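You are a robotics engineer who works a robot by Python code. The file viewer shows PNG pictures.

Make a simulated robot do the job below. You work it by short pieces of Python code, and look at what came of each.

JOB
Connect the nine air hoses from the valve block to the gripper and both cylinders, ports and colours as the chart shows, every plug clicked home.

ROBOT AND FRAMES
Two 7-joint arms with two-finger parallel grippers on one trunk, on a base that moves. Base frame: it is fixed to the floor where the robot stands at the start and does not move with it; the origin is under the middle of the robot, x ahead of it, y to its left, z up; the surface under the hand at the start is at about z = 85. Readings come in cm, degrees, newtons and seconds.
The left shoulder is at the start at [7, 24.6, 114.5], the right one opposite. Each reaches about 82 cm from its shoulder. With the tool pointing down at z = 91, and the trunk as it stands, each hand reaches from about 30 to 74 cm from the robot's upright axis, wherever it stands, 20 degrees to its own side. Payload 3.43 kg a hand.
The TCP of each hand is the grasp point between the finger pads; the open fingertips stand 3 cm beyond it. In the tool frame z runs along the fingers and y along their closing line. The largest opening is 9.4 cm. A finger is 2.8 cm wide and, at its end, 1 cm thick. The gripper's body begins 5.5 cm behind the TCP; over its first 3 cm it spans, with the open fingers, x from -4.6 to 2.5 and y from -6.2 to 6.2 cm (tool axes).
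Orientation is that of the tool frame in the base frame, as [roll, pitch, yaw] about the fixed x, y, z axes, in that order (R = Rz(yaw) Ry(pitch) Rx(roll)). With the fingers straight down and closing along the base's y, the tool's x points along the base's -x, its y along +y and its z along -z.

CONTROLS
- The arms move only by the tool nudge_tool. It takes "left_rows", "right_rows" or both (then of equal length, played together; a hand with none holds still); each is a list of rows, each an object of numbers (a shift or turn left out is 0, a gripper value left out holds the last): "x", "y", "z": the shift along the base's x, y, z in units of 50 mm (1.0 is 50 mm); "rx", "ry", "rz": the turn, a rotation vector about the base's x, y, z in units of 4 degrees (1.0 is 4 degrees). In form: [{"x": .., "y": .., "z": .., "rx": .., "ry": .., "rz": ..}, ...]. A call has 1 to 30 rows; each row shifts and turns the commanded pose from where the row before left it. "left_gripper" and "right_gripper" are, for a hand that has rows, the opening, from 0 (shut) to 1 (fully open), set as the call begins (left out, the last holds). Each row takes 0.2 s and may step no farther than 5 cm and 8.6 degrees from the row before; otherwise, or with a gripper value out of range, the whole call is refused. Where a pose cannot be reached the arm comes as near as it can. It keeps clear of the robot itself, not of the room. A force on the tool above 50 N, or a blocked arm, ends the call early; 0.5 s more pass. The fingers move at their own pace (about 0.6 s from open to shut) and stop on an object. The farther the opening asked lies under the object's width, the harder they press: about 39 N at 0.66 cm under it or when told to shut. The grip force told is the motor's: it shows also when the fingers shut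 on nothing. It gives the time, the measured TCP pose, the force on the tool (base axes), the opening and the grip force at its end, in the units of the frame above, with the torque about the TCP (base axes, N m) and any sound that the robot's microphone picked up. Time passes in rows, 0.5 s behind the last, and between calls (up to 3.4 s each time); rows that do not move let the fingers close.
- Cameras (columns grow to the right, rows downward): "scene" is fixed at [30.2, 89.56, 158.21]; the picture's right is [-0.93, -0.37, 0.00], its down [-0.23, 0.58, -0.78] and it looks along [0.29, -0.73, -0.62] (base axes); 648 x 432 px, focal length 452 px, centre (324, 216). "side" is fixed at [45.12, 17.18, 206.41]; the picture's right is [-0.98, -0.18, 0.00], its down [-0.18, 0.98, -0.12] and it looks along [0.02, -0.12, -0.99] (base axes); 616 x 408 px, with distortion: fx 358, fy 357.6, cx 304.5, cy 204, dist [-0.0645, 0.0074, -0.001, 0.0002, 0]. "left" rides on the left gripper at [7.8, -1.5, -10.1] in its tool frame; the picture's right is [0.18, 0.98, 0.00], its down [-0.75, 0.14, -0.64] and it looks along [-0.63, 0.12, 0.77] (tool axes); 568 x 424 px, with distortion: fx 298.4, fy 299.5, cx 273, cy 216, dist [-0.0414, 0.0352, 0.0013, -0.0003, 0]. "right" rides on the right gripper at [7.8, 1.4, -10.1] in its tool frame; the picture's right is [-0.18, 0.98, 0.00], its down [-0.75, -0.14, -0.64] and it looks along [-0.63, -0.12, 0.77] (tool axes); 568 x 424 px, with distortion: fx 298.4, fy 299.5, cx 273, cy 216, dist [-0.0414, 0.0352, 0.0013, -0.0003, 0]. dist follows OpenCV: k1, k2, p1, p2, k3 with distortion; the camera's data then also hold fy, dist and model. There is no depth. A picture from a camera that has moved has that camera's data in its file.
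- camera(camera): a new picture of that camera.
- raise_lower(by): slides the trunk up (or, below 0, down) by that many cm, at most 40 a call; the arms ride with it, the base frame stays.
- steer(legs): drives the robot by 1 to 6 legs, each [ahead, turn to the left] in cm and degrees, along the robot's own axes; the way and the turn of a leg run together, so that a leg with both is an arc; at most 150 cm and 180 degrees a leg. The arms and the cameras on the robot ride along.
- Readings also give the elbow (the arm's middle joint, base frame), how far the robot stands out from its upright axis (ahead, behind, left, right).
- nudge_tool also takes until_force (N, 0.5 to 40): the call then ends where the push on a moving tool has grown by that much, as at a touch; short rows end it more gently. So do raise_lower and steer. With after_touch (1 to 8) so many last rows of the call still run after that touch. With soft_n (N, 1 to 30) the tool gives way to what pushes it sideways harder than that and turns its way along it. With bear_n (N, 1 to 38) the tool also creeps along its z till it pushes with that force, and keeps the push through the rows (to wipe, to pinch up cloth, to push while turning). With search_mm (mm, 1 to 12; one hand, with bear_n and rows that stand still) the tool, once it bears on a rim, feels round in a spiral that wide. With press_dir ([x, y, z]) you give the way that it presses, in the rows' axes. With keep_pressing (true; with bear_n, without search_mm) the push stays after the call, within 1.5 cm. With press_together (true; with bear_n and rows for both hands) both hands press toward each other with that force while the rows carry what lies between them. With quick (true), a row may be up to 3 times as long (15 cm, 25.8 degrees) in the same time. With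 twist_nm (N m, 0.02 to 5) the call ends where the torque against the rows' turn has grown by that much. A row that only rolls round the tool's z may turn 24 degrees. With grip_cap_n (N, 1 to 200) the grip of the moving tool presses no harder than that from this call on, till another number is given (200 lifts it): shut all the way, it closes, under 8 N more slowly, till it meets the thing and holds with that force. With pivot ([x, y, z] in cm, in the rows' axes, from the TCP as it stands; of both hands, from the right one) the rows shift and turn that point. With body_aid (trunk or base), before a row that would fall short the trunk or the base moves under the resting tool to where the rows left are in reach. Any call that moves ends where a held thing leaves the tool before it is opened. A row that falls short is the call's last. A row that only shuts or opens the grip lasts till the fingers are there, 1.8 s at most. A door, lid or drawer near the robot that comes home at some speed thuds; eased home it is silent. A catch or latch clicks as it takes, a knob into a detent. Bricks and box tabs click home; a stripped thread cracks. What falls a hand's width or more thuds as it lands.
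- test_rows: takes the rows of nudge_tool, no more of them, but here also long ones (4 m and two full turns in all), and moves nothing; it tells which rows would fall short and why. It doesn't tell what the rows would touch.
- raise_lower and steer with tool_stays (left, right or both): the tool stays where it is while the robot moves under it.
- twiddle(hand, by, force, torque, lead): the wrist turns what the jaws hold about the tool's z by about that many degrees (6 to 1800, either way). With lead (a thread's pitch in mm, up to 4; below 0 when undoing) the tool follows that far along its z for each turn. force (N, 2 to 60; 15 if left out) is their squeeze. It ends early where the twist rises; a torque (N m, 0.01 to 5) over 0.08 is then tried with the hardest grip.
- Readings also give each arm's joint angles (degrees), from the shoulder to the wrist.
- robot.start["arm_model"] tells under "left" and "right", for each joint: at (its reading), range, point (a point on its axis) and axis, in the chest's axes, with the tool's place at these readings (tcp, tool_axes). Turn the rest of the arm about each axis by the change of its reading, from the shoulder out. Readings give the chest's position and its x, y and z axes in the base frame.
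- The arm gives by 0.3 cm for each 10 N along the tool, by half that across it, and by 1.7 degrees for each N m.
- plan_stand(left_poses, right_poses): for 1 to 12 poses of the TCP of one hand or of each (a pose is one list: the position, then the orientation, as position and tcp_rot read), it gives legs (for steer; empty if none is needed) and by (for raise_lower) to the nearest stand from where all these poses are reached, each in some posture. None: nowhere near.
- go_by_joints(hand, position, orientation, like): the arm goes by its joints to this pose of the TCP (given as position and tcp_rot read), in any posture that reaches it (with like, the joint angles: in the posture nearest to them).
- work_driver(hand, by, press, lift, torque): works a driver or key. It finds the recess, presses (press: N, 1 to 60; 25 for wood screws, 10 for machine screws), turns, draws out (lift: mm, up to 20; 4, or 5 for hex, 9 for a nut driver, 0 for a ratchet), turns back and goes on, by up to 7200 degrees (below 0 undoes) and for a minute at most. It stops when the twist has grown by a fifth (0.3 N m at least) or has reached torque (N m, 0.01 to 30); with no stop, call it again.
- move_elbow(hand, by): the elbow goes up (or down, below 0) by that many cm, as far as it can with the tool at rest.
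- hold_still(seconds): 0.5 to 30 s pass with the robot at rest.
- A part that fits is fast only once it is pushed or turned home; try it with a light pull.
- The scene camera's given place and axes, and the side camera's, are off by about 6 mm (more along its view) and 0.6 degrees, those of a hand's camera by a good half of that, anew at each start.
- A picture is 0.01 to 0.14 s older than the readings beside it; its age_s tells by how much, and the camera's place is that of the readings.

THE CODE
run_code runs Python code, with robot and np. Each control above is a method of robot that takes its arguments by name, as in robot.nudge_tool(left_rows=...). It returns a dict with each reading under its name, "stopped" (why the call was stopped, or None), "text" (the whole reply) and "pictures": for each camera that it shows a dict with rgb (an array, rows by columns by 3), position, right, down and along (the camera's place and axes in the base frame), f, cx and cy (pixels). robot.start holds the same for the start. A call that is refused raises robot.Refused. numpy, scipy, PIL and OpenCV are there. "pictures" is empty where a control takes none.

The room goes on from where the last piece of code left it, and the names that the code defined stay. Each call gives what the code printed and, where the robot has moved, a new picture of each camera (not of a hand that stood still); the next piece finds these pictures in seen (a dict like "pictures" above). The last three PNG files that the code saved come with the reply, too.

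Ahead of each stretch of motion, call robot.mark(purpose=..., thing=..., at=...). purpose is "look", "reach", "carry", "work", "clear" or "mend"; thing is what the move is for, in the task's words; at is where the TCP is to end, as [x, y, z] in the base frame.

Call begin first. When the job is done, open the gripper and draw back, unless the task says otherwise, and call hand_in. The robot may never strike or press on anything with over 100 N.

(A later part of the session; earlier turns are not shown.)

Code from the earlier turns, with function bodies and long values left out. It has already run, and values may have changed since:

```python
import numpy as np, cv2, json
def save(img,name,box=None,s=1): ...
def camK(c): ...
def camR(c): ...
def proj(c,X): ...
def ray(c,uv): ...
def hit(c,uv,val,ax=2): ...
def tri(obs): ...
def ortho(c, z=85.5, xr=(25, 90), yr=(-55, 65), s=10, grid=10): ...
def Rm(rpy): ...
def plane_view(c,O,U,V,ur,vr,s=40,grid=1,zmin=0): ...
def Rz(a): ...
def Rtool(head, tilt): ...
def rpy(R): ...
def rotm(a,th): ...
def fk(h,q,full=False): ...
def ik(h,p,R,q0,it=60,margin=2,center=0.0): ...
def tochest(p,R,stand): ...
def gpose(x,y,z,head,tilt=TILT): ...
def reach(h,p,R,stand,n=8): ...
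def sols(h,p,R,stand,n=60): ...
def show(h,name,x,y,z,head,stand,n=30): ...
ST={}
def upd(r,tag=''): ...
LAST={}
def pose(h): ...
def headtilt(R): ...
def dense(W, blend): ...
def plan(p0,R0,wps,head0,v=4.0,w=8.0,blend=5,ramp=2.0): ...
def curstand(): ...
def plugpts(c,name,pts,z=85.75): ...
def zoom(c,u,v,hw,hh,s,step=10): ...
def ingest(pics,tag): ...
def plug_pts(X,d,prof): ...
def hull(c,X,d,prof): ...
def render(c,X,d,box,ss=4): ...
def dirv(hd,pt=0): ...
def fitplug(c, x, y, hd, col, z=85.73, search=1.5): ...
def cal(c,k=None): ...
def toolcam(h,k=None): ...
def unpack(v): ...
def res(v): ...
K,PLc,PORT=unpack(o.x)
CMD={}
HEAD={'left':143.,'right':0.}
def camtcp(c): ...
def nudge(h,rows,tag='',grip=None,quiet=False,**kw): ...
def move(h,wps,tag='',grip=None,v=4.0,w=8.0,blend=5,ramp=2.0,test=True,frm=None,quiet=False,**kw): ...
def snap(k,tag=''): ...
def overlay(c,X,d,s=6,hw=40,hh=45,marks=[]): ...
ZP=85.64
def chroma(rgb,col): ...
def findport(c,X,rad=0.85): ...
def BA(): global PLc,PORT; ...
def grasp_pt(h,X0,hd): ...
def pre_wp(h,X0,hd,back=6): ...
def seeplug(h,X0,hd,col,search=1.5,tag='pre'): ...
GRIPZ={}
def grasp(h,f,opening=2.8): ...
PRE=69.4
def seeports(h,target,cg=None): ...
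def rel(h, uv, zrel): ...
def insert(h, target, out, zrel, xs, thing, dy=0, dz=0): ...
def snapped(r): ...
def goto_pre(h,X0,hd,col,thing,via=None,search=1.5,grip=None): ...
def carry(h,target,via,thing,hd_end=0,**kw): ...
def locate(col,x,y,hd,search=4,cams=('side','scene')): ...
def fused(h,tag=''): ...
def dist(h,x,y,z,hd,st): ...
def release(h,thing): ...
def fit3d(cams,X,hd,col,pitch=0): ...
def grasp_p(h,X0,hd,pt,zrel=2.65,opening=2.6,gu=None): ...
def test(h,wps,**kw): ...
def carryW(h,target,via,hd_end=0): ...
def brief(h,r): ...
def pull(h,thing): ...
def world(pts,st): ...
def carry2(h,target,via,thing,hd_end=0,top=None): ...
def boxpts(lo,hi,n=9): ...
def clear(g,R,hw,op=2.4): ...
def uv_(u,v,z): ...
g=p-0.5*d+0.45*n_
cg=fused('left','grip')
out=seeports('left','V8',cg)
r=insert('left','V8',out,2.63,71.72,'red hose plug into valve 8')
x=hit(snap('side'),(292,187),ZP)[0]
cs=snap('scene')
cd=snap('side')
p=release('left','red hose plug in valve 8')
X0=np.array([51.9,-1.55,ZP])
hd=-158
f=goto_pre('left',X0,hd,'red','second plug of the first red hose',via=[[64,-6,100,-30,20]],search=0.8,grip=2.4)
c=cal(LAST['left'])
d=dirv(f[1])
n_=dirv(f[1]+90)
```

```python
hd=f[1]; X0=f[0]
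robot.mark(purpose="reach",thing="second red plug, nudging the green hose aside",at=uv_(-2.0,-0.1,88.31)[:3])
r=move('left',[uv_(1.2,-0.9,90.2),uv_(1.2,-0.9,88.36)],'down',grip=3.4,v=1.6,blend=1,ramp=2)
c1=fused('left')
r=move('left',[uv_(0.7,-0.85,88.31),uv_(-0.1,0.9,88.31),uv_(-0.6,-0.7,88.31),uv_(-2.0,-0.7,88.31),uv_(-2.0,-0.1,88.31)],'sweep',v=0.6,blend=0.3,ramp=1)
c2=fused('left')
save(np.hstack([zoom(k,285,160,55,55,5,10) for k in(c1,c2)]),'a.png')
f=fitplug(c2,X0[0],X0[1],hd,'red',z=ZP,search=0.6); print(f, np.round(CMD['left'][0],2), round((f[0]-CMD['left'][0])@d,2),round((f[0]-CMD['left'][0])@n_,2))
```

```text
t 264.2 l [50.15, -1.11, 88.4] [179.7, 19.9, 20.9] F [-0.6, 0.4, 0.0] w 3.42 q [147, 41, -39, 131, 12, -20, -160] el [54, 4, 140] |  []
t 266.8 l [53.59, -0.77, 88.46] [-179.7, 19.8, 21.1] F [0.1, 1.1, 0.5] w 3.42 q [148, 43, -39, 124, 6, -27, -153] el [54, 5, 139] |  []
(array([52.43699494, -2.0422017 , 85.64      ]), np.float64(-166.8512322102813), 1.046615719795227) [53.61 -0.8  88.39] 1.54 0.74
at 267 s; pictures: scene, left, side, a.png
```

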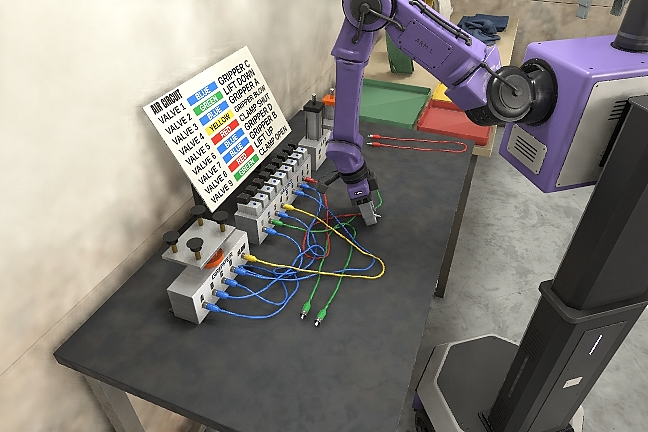

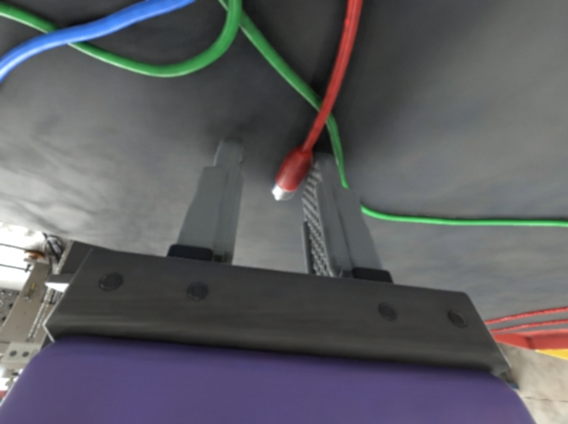

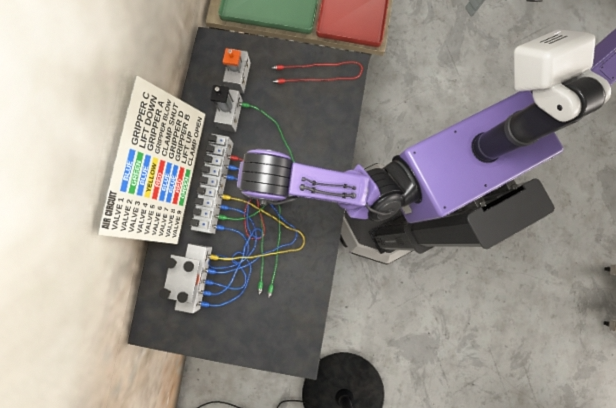

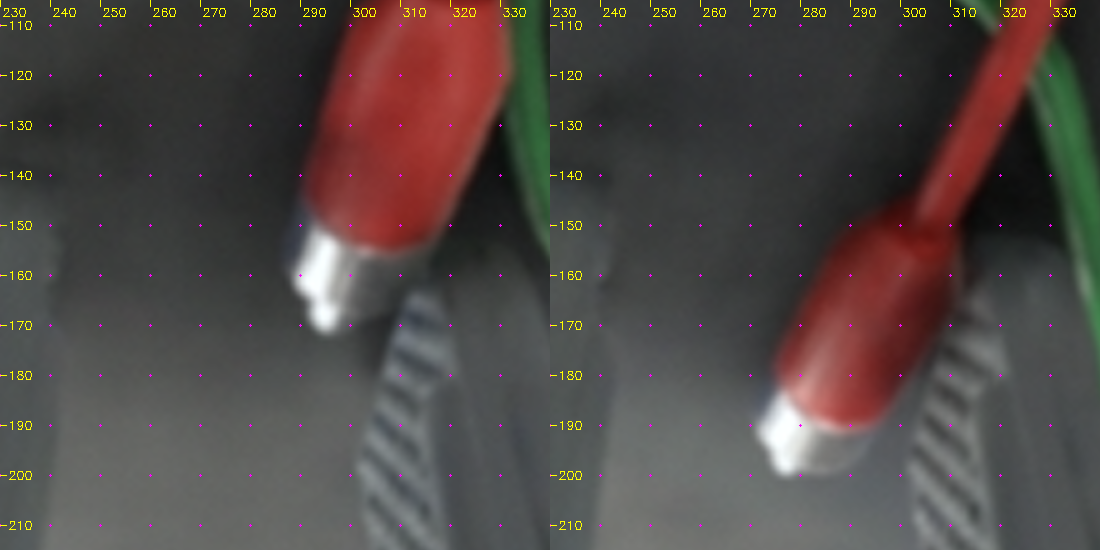

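```python
p=CMD['left'][0]; g=p-0.3*d+0.6*n_; g[2]=88.31
r=move('left',[list(g)+[hd-4,20]],'centre',v=0.5,blend=0.1,ramp=1,quiet=True)
r=nudge('left',[{},{}],'grip',grip=0); cg=fused('left','grip'); GRIPZ['left']=CMD['left'][0][2]; print(np.round(CMD['left'][0],2))
save(zoom(cg,272,178,24,38,6),'a.png')
assert 1.05<ST['left_gripper_width']<1.45
r=carry2('left','UP',[[54,-11,97,-100,20],[60,-21,96,-20,20]],'red hose plug to lift UP')
out=seeports('left','UP',cg)
```

```text
t 268.9 l [54.2, -1.26, 88.51] [-179.9, 20.2, 16.9] F [-0.7, -0.4, 0.6] w 1.2 q [146, 43, -37, 123, 5, -29, -153] el [54, 5, 139] |  []
[54.14 -1.24 88.38]
t 274.2 l [69.53, -20.22, 91.01] [179.8, 20.1, -179.9] F [0.0, 0.7, -0.5] w 1.2 q [131, 38, 3, 105, 77, 38, -83] el [56, -2, 136] |  []
est [ 69.45 -20.17  90.98] [('V9', [-0.13, 0.05])]
at 274 s; pictures: scene, left, side, a.png
```

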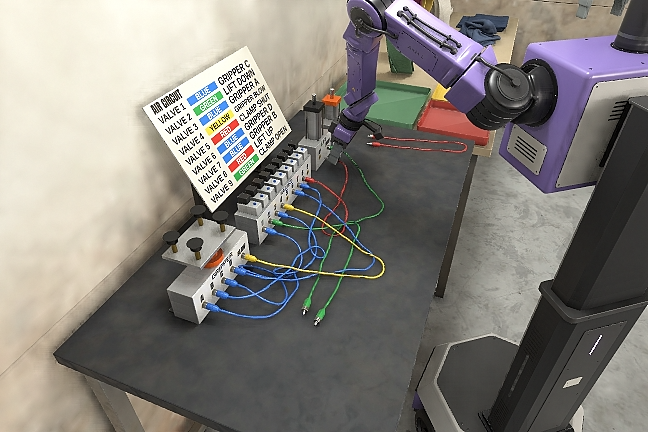

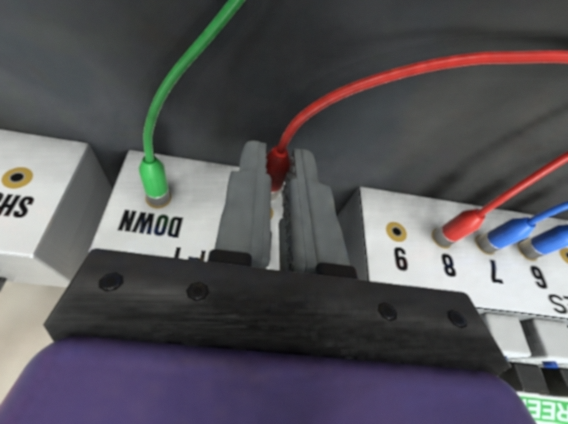

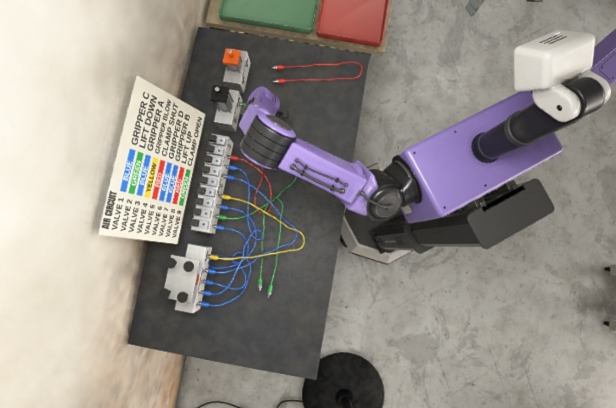

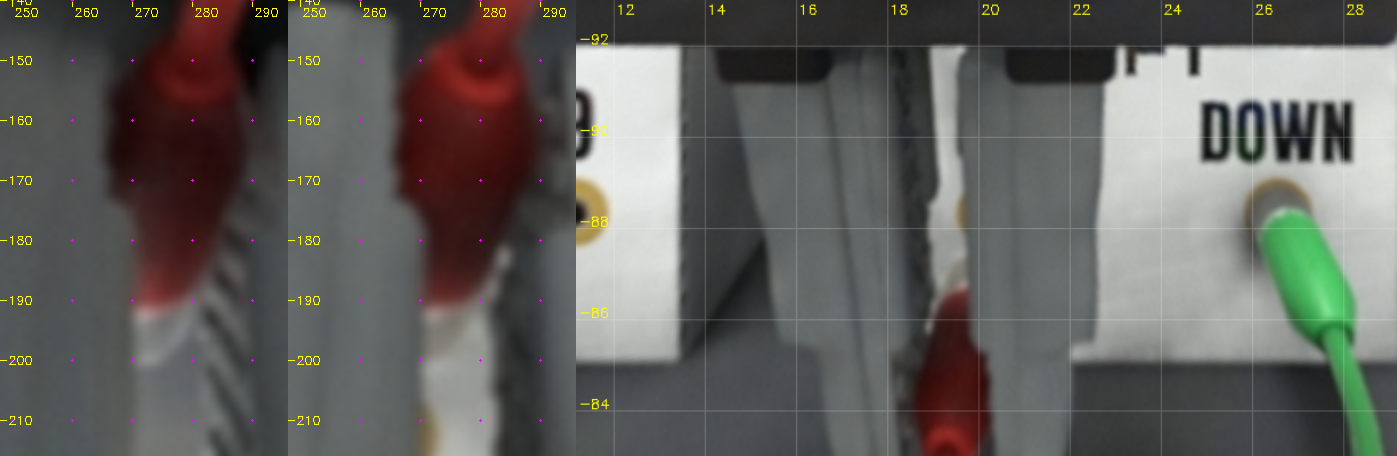

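```python
r=insert('left','UP',out,2.66,71.76,'red hose plug into lift UP',dy=0.03)
ok=snapped(r) and pull('left','the plug in lift UP')
o=locate('red',63.3,-38.6,14,1.0,('side',))
if ok:
    p=release('left','red hose plug in lift UP')
    f=goto_pre('left',o[0][0],o[0][1],'red','plug of the second red hose',via=[[65,-28,97.5,4,20]])
```

```text
t 277.0 l [71.63, -20.22, 90.96] [179.8, 19.5, -179.9] F [-11.8, -0.2, 1.9] w 1.13 q [129, 40, 4, 99, 83, 39, -92] el [56, -2, 135] |  ['heard: snap']
aim -20.29 91.01 M [0.02, 0.27, -0.02]
pull [5.2, 1.6, 3.1] moved 0.05 HOLDS
side [ 63.4  -38.36  85.64] 10 1.52
t 282.8 l [59.3, -39.03, 93.94] [-179.9, 19.6, -170.5] F [-0.4, 0.0, -0.4] w 2.15 q [117, 14, 26, 85, 95, 58, -80] el [50, -16, 134] |  []
fit [ 63.33 -38.36  85.64] 14.8 1.09 est [ 59.35 -39.09  93.92]
at 283 s; pictures: scene, left, side, a.png
```

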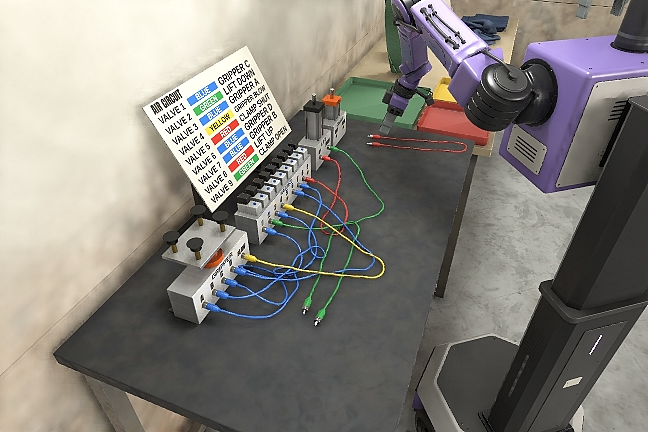

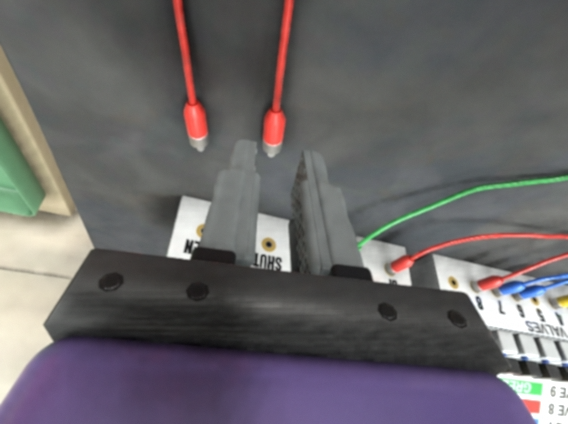

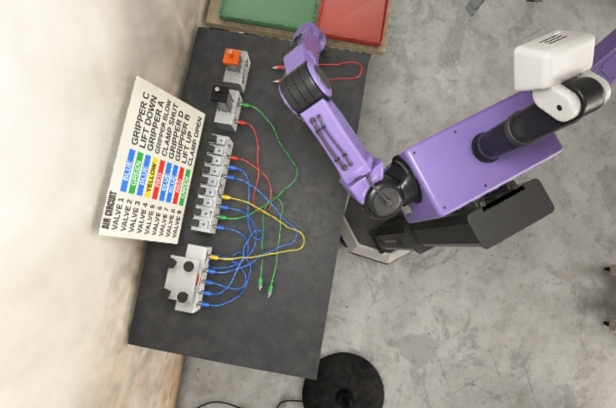

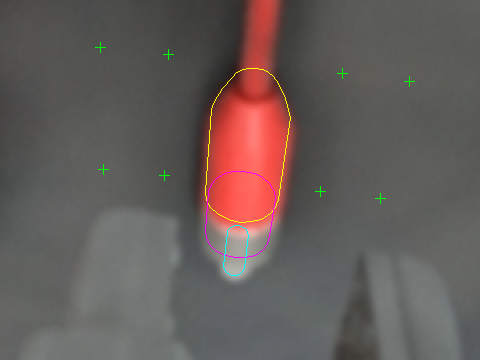

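```python
cg=grasp('left',f)
r=carry2('left','V5',[[62,-25,100,8,20],[65,0,99.5,0,20]],'red hose plug to valve 5')
out=seeports('left','V5',cg)
```

```text
t 285.2 l [61.32, -39.04, 88.3] [180.0, 19.5, -165.2] F [-0.7, -0.5, 0.1] w 1.23 q [107, 13, 25, 76, 95, 57, -78] el [51, -17, 129] |  []
force at bottom [0.2, 0.4, 1.7]
grip at [ 61.38 -38.96  88.26]
t 289.1 l [69.44, 2.76, 90.97] [-179.7, 20.4, -180.0] F [-1.1, 0.1, 0.4] w 1.23 q [160, 47, -45, 121, 44, 16, -63] el [52, 9, 140] |  []
est [69.42  2.73 90.92] []
at 289 s; pictures: scene, left, side, a.png
```

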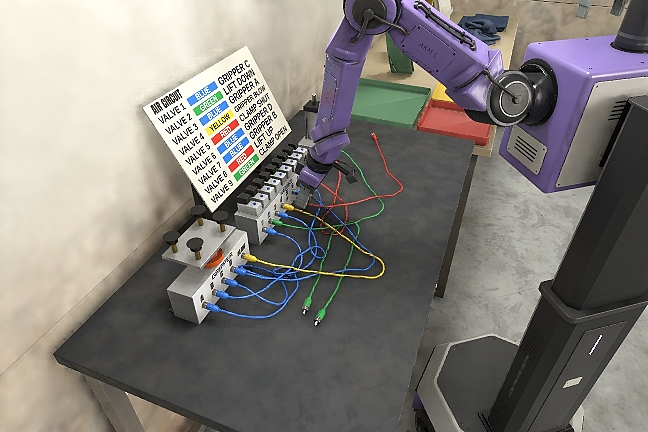

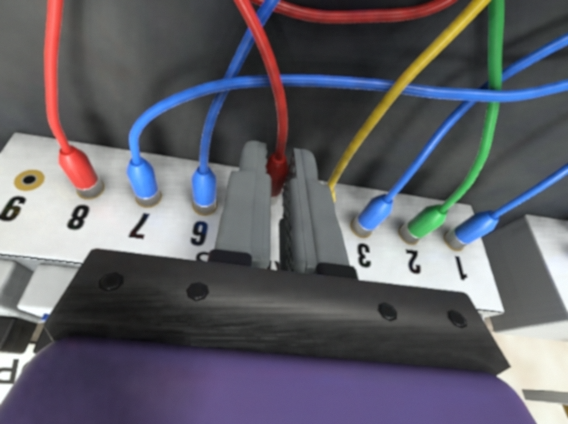

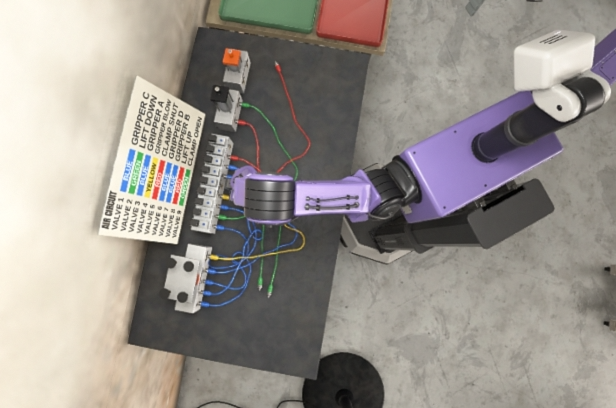

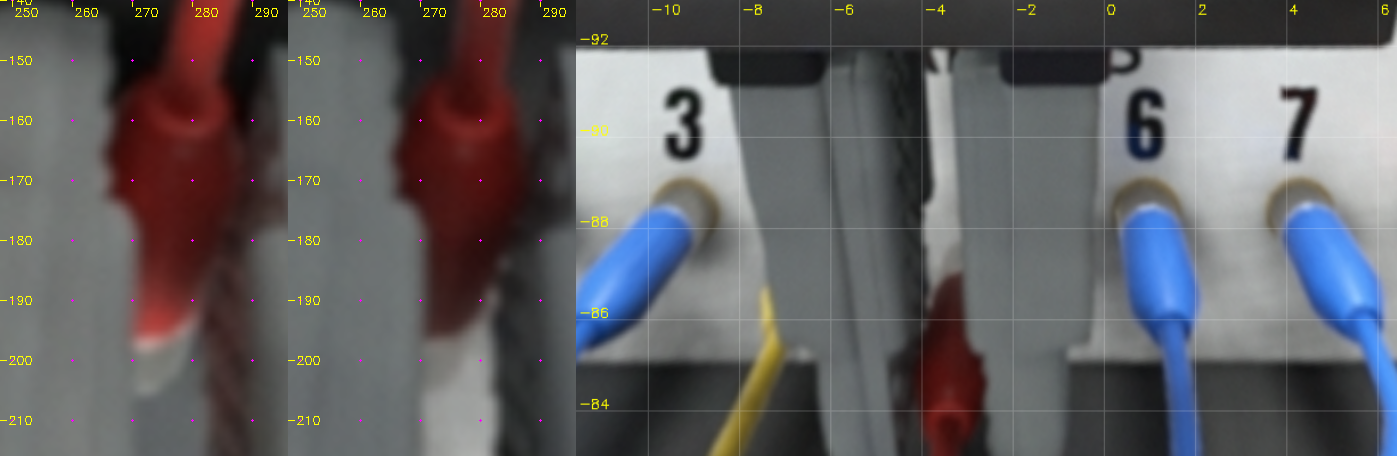

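```python
r=insert('left','V5',[],2.58,71.5,'red hose plug into valve 5',dy=-0.1,dz=0.04)
ok=snapped(r) and pull('left','the plug in valve 5')
x=hit(snap('side'),(278,64),ZP)[0]; print(x)
o=locate('red',x[0],x[1],-55,1.3)
if ok:
    p=release('left','red hose plug in valve 5')
    f=goto_pre('left',o[0][0],o[0][1],'red','second plug of the second red hose',via=[[65,-10,99.5,-10,20]])
```

```text
t 292.0 l [71.42, 2.51, 91.09] [-179.7, 19.7, -179.8] F [-12.7, 2.6, -1.1] w 1.23 q [152, 43, -41, 116, 53, 9, -63] el [53, 6, 140] |  ['heard: snap']
aim 2.47 90.91 M [0.05, 0.32, 0.08]
pull [4.7, 2.4, -1.6] moved -0.04 HOLDS
[ 64.47819397 -44.55586704  85.64      ]
side [ 64.61 -43.7   85.64] -63 1.58
scene [ 64.89 -43.53  85.64] -49 1.46
t 299.0 l [62.59, -40.32, 93.88] [180.0, 19.7, 117.3] F [0.6, 0.4, -1.0] w 2.1 q [122, -11, -13, 88, 59, -27, -44] el [41, -21, 137] |  []
fit [ 64.91 -43.96  85.64] -59.8 1.09 est [ 62.63 -40.28  93.91]
at 299 s; pictures: scene, left, side, a.png
```

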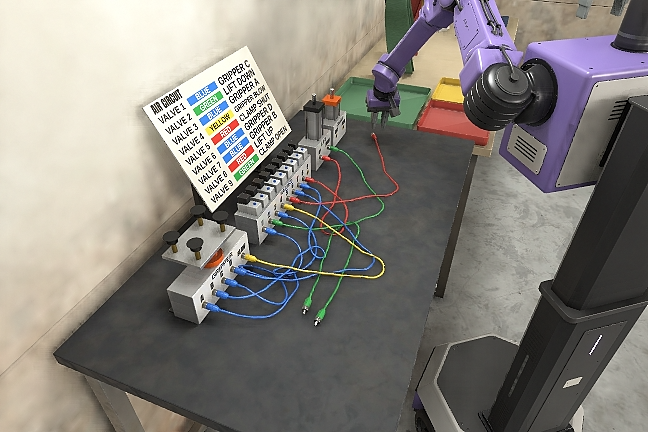

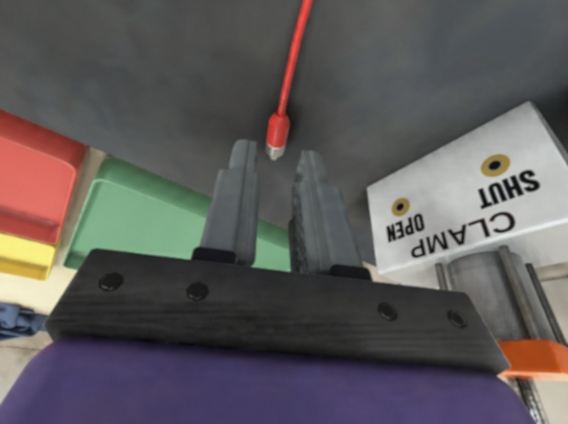

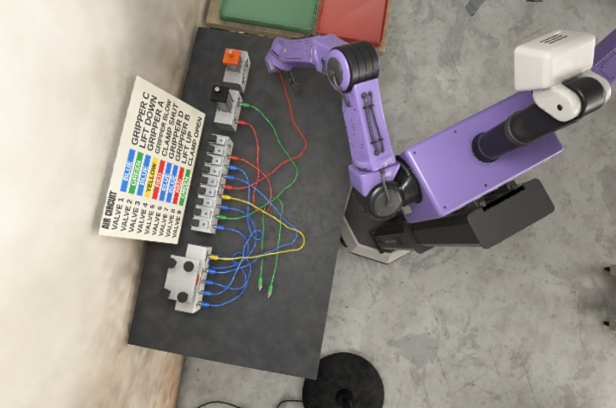

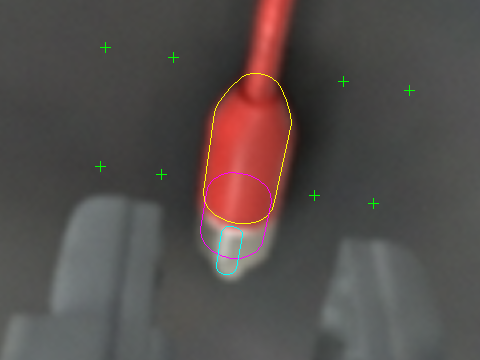

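```python
cg=grasp('left',f)
y=PORT['SHUT'][1]-0.1; p=CMD['left'][0]; z=PORT['SHUT'][2]+GRIPZ['left']-85.66+0.03
robot.mark(purpose="carry",thing="red hose plug to clamp SHUT",at=[71.7,y,91.0])
r=move('left',[[p[0],p[1]+1,93.5,-52,20],[65,y,93.5,-4,20],[PRE,y,z,0,20]],'preSHUT',blend=3,w=8.5,ramp=1.8)
out=seeports('left','SHUT',cg)
```

```text
t 301.3 l [63.87, -42.28, 88.47] [180.0, 20.2, 120.0] F [1.4, 0.1, 1.0] w 1.22 q [111, -11, -14, 77, 58, -24, -40] el [43, -22, 131] |  []
force at bottom [1.3, 0.0, -0.6]
grip at [ 63.86 -42.31  88.39]
t 305.2 l [69.18, -34.5, 91.11] [179.9, 20.1, 179.8] F [0.1, -0.7, -0.4] w 1.22 q [115, -7, -15, 80, 7, -28, 62] el [44, -21, 133] |  []
est [ 69.3  -34.52  91.06] [('OPEN', [-0.1, 0.09])]
at 305 s; pictures: scene, left, side, a.png
```

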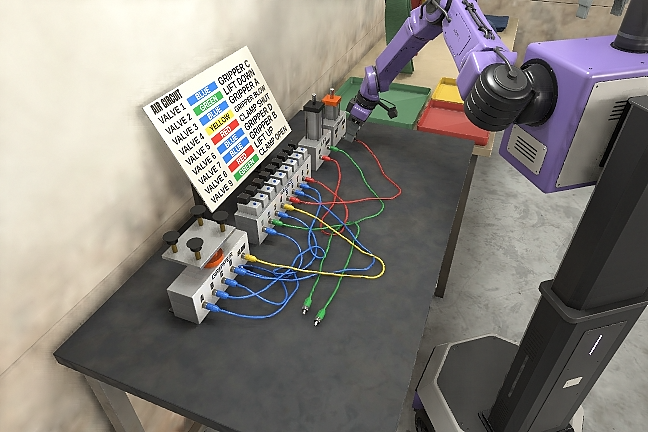

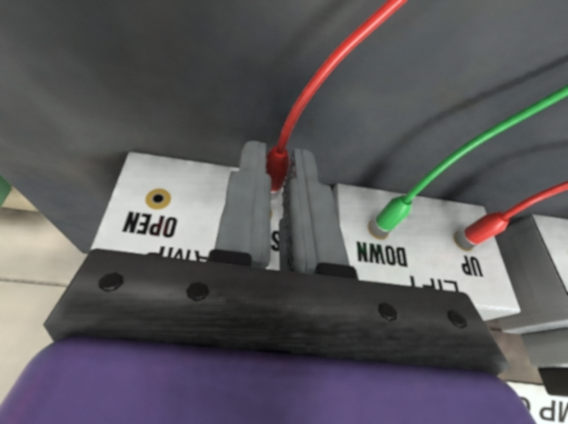

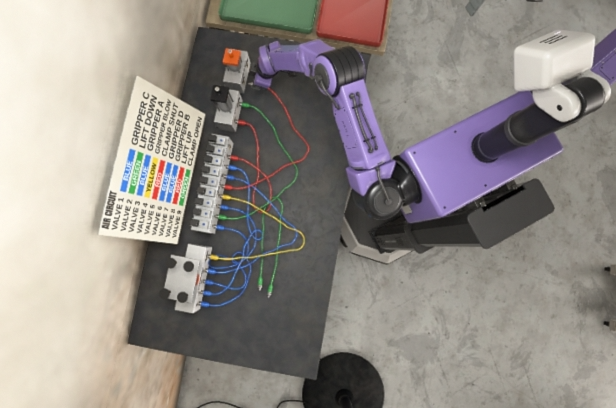

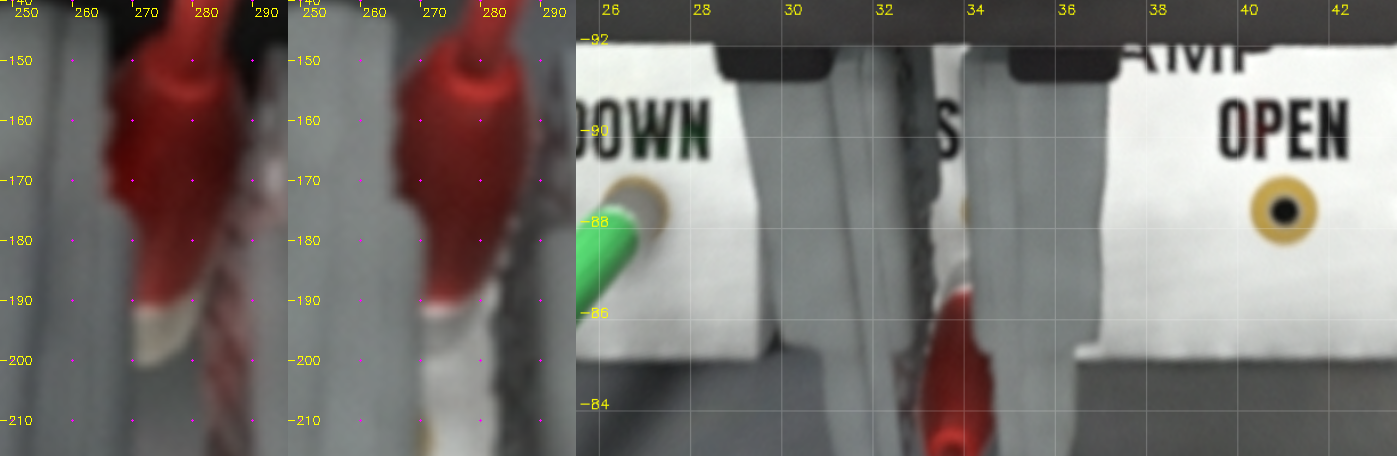

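```python
r=insert('left','SHUT',out,2.65,71.76,'red hose plug into clamp SHUT',dy=-0.06)
ok=snapped(r) and pull('left','the plug in clamp SHUT')
cs=snap('scene'); cd=snap('side')
save(zoom(cs,335,255,75,78,7,0),'a.png')
save(ortho(cd,z=85.6,xr=(38,77),yr=(-45,45),s=14,grid=10),'b.png')
```

```text
t 308.1 l [71.67, -34.65, 91.08] [179.6, 19.5, 179.6] F [-12.0, 0.5, 2.4] w 1.22 q [112, -4, -15, 73, 8, -32, 60] el [46, -20, 132] |  ['heard: snap']
aim -34.65 91.04 M [0.01, 0.25, 0.04]
pull [3.5, -0.3, 2.7] moved -0.04 HOLDS
at 310 s; pictures: scene, left, side, a.png, b.png
```

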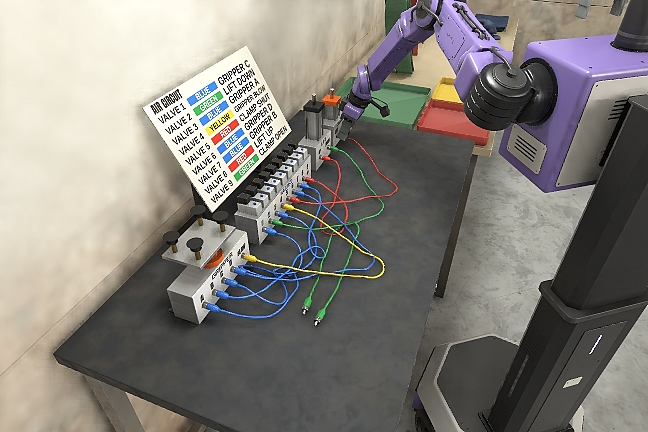

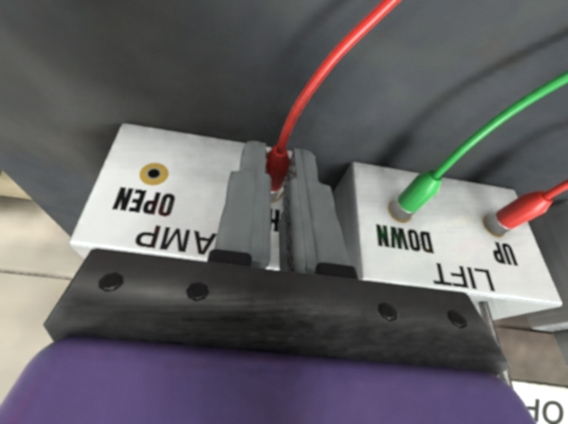

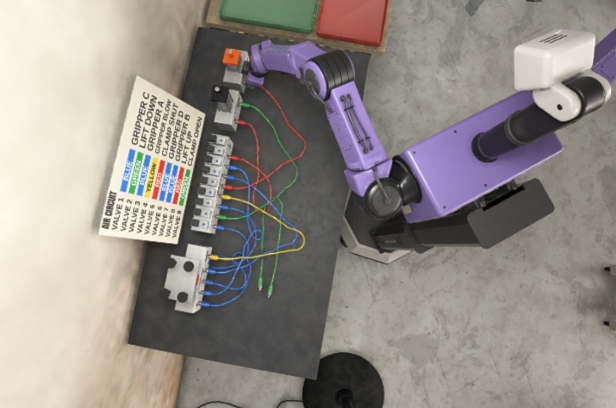

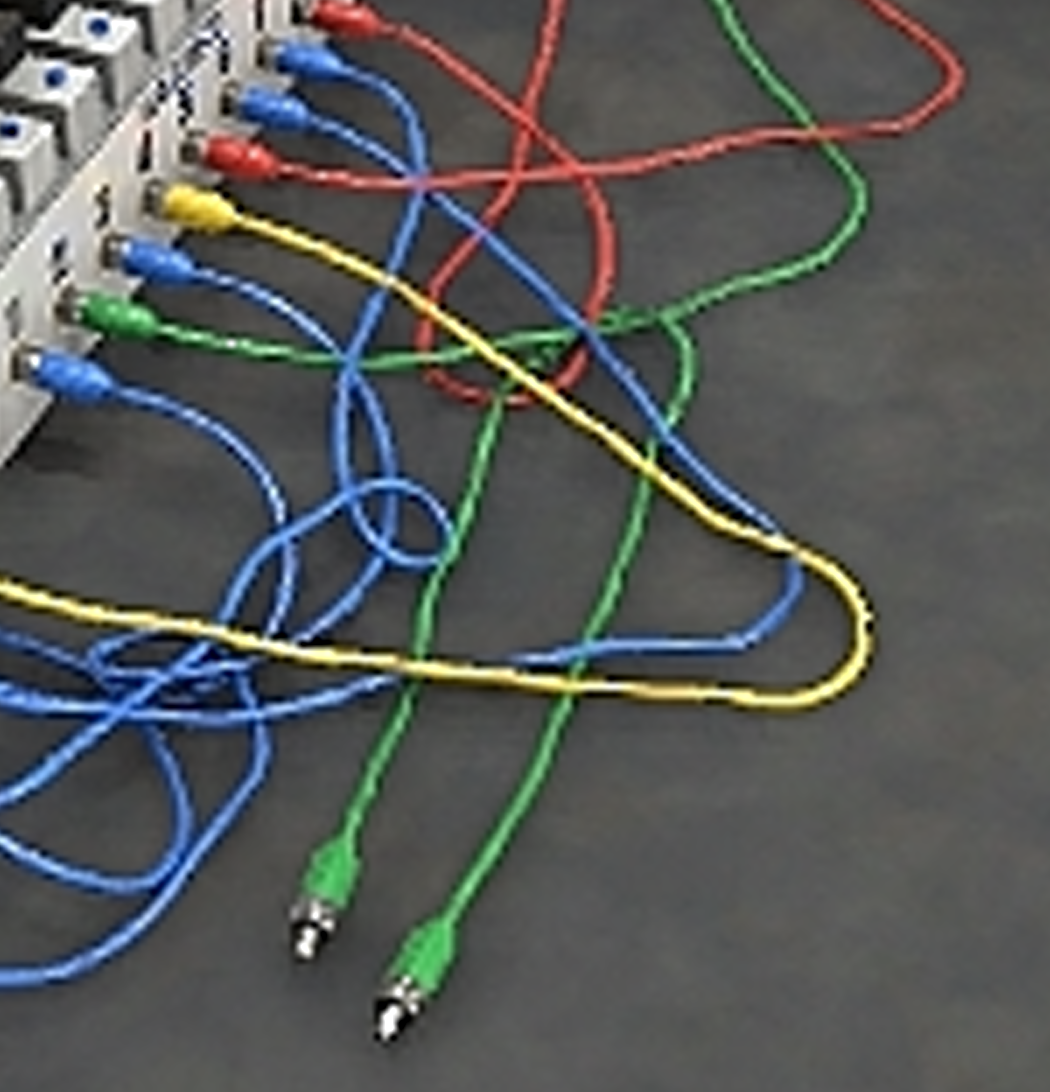

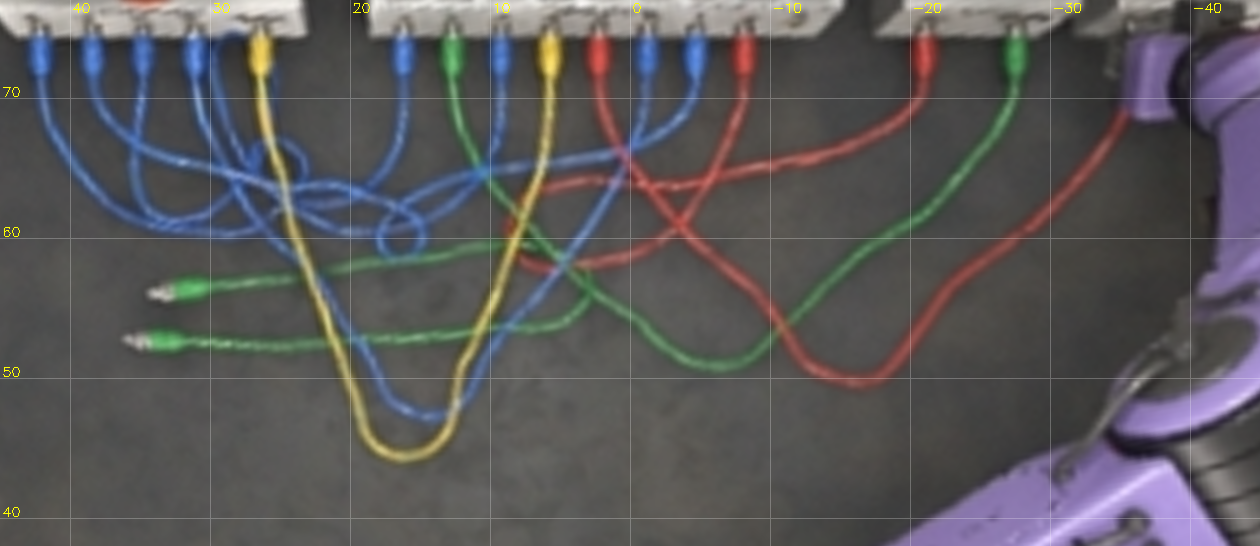

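```python
p=release('left','red hose plug in clamp SHUT')
X0=np.array([52.6,34.2,ZP]); hd=88
robot.mark(purpose="reach",thing="plug of the last green hose",at=grasp_pt('left',X0,hd).tolist())
r=move('left',[[p[0]-1.2,p[1],p[2]+3.8,0,20],[58,-22,101,15,20]],'back',blend=3,ramp=1.5)
r=upd(robot.steer(legs=[[0,47]]),'steer'); brief('left',r); print(ST['robot x, y, heading'],ST['chest position'])
CMD['left']=pose('left'); HEAD['left']=headtilt(CMD['left'][1])[0]
o=locate('green',52.6,34.2,88,1.0,('scene',))
e=pre_wp('left',X0,hd); g=list(grasp_pt('left',X0,hd))+[hd,20]
swing=[[52,32,92.5,hd,20],[42,29,92.5,92,20],[39,16,92.5,92,20],[41,3,92.5,80,20],[51,-9,95,35,20],[63,-11,96.5,0,20],[71.7,-11,91,0,20]]
print(test('left',[e])); print(test('left',[e,g]+swing))
```

```text
t 313.5 l [57.99, -21.98, 100.96] [179.8, 19.6, -165.0] F [-0.2, -0.7, 0.2] w 2.11 q [149, -17, -10, 124, 10, -22, 70] el [34, -16, 146] |  []
t 317.2 l [51.9, 21.98, 100.89] [180.0, 19.5, -116.5] F [1.0, 0.0, 0.2] w 2.11 q [150, -12, -8, 124, -5, -22, 84] el [31, 10, 146] |  []
[6.03, -6.85, -4.5] [5.86, -6.96, 123.7]
scene [52.83 34.15 85.64] 85 1.29
every row is in reach
left hand would fall short: row 14 (row 14: the arm would meet the robot's body; short by 3.4 cm and 4.0 degrees; another posture of the arm reaches the last pose; with body_aid the robot looks for a place from which the rows are
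at 317 s; pictures: scene, right, left, side
```

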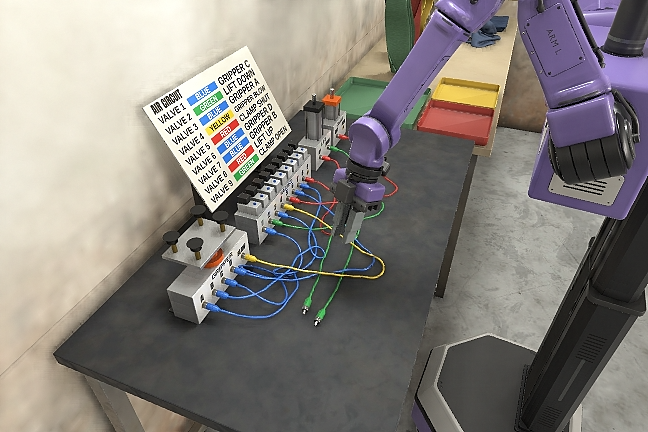

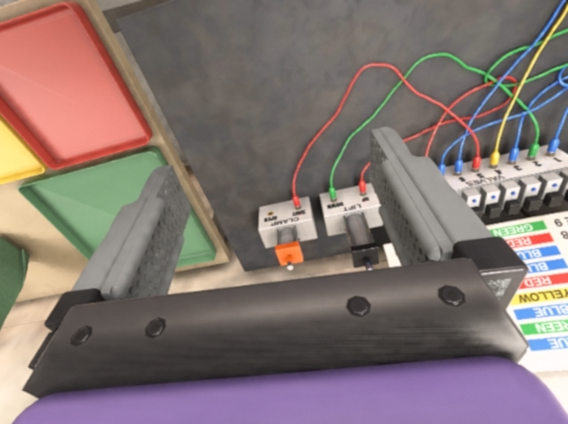

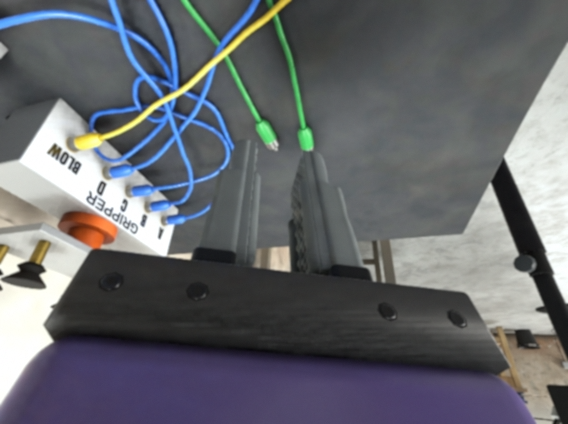

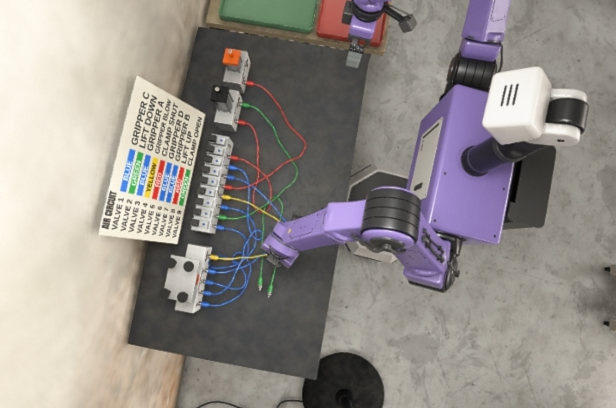

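```python
st=curstand(); q0=np.array(ST['left_joint angles']); last=-999
for q in sorted([q for q in reach('left',np.array(e[:3]),Rtool(hd,20),st,70) if q[5]>0],key=lambda q:q[2]):
    if q[2]-last<12: continue
    last=q[2]
    path=[fk('left',q0+(q-q0)*t,True) for t in np.linspace(0,1,11)]
    tp=world([x[0] for x in path],st); el=world([x[2][3] for x in path],st)
    rows,Q=plan(np.array(e[:3]),Rtool(hd,20),[g]+swing,hd); qq=q.copy(); qs=[]; emax=0
    for k in Q:
        qq,er=ik('left',*tochest(k[:3],Rtool(k[3],k[4]),st),qq); qs.append(qq); emax=max(emax,er)
    qs=np.array(qs)
    print(np.round(q).astype(int),'el',np.round(el[-1]),'tool',np.round(tp[[3,5,7]]).astype(int).tolist(),'err',round(emax,2),'min',np.round(qs.min(0)).astype(int),'max',np.round(qs.max(0)).astype(int))
```

```text
[ 124  -21  -30  112 -144   28 -137] el [ 38.   6. 137.] tool [[57, 26, 100], [58, 27, 99], [57, 27, 96]] err 7.52 min [ 112  -21  -30   70 -162    7 -170] max [ 146  -16   20  138 -134   26  -91]
[131  -4 -18 112 162  22 -91] el [ 38.  14. 141.] tool [[57, 21, 99], [59, 24, 99], [58, 28, 98]] err 0.02 min [  98  -21  -19   47  109    6 -139] max [142  -2  32 136 162  51 -29]
[137  27  -2 112  96  45 -55] el [ 36.  28. 141.] tool [[58, 19, 100], [61, 21, 99], [60, 26, 98]] err 0.02 min [  95   -8   -7   47   81   36 -137] max [140  27  40 136  99  58 -10]
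[133  52  15 112  66  72 -60] el [ 32.  38. 134.] tool [[59, 16, 99], [63, 19, 100], [62, 24, 98]] err 0.02 min [  90   -4    4   47   53   62 -138] max [142  58  54 136  81  84 -21]
[118  68  38 112  48  91 -69] el [ 29.  42. 127.] tool [[59, 11, 97], [63, 13, 98], [63, 20, 97]] err 0.02 min [  86   -1   30   47   34   66 -139] max [122  81  63 136  69 100 -29]
[101  73  58 112  39  99 -75] el [ 28.  43. 124.] tool [[57, 7, 95], [61, 7, 97], [63, 15, 96]] err 0.01 min [  83    0   53   47   28   71 -141] max [101  84  72 136  60 110 -36]
[ 77  75  85 112  31 107 -81] el [ 27.  43. 121.] tool [[53, 0, 93], [58, -2, 95], [61, 8, 95]] err 0.01 min [  71    1   80   47   20   78 -145] max [ 83  85  87 136  43 127 -50]
[ 63  75 100 112  26 111 -84] el [ 26.  43. 120.] tool [[51, -3, 92], [56, -6, 95], [61, 5, 95]] err 0.01 min [  57    1   87   47    9   82 -148] max [ 76  85 100 136  33 136 -58]
[  24   67  145  112    5  127 -101] el [ 24.  42. 113.] tool [[43, -14, 92], [51, -18, 99], [61, -2, 98]] err 0.01 min [  12   -2  101   47  -19   90 -158] max [ 62  82 145 136  18 158 -74]
at 317 s; pictures: none, as the robot has not moved
```

```python
for nm,sw in dict(a=[[52,32,92.5,hd,20],[42,29,92.5,105,20],[40,16,92.5,110,20],[43,5,92.5,90,20],[53,-7,95,35,20]],
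                  b=[[52,32,92.5,hd,20],[42,29,92.5,88,20],[40.5,16,92,75,20],[44,6,92,50,20],[54,-6,95,20,20]],
                  c=[[52,32,92.5,hd,20],[42,29,92.5,88,15],[40.5,16,92,80,5],[43,6,92,60,5],[54,-6,95,20,15]],
                  d=[[52,32,92.5,hd,20],[42,29,92.5,100,20],[40.5,16,92,100,20],[44,8,92,90,20],[55,-4,95,40,20]]).items():
    print(nm,test('left',[e,g]+sw+[[63,-11,96.5,0,20],[71.7,-11,91,0,20]])[:150])
```

```text
a every row is in reach
b left hand would fall short: row 11, 12 (row 11: the arm would meet the robot's body; short by 1.6 cm and 2.0 degrees; another posture of the arm reach
c every row is in reach
d every row is in reach
at 317 s; pictures: scene, side
```

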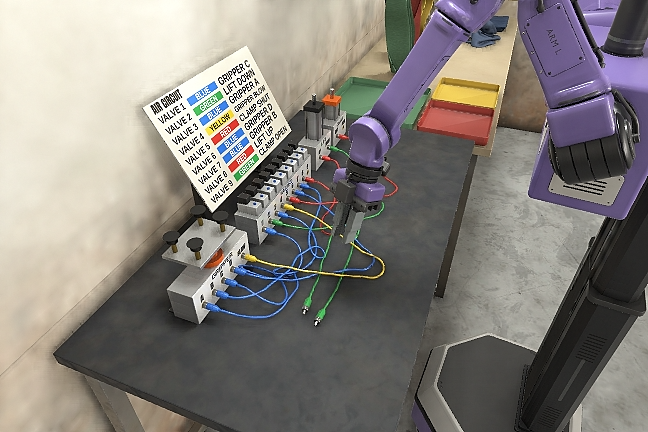

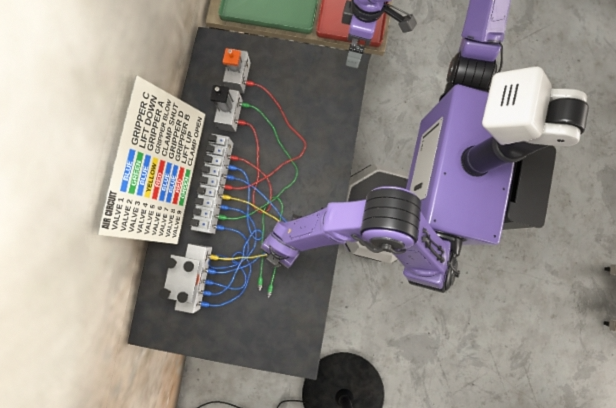

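```python
X0=np.array([52.7,34.15,ZP]); hd=87
r=move('left',[pre_wp('left',X0,hd)],'pre',v=3)
f=seeplug('left',X0,hd,'green',search=1.0)
```

```text
t 319.0 l [52.54, 30.24, 93.94] [-179.9, 19.9, -93.1] F [-0.3, 0.1, 0.9] w 2.11 q [131, -6, -20, 113, 2, -21, 92] el [38, 13, 141] |  []
fit [52.88 34.13 85.64] 87.4 1.07 est [52.48 30.2  93.93]
at 319 s; pictures: scene, left, side, a.png
```

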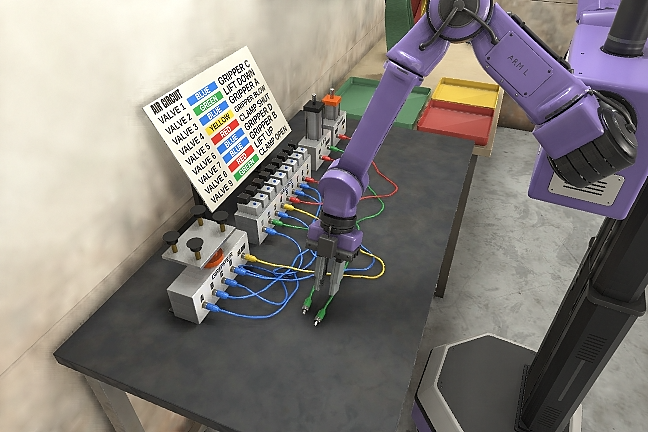

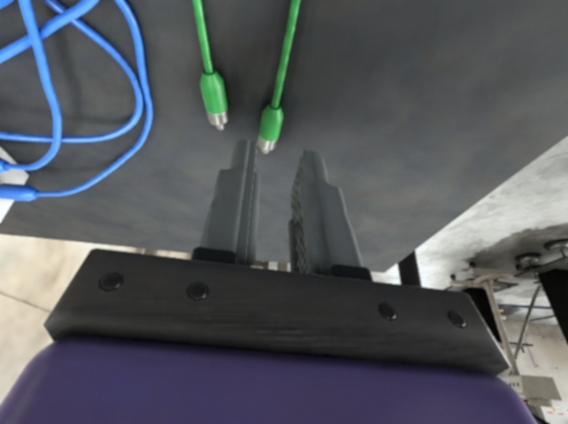

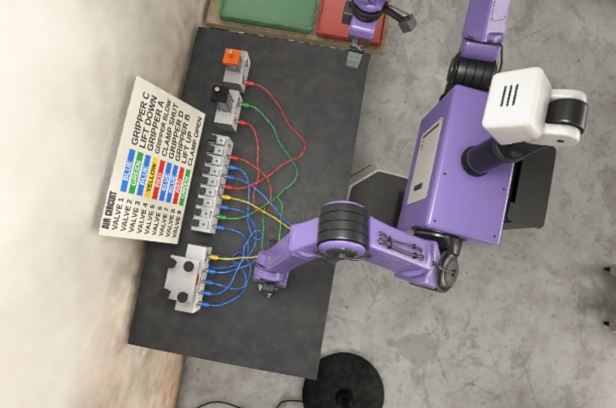

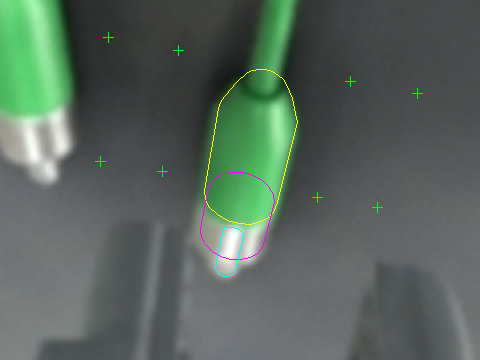

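```python
cg=grasp('left',f,opening=2.6)
robot.mark(purpose="carry",thing="green hose plug round the loops to valve 9",at=[71.7,-11.1,91.0])
p=CMD['left'][0]
r=move('left',[[p[0]-0.8,p[1],91.5,88,20],[41.5,29,91.5,105,20],[39.5,16,91.5,110,20],[43,4,92,90,20],[50,-6,94,50,20]],'round',blend=5,v=3.2,w=8)
cs=snap('scene'); save(zoom(cs,345,255,75,75,6,0),'a.png')
```

```text
t 321.4 l [52.79, 32.18, 88.42] [-179.9, 20.1, -92.6] F [0.3, 0.4, 0.6] w 1.15 q [120, -3, -21, 106, 2, -16, 90] el [41, 14, 136] |  []
force at bottom [-0.5, 0.1, -0.3]
grip at [52.81 32.15 88.38]
t 326.6 l [50.0, -6.15, 94.14] [179.7, 20.2, -130.2] F [0.3, 0.0, 0.7] w 1.15 q [129, -15, 34, 103, -47, -52, 152] el [37, 6, 139] |  []
at 327 s; pictures: scene, left, side, a.png
```

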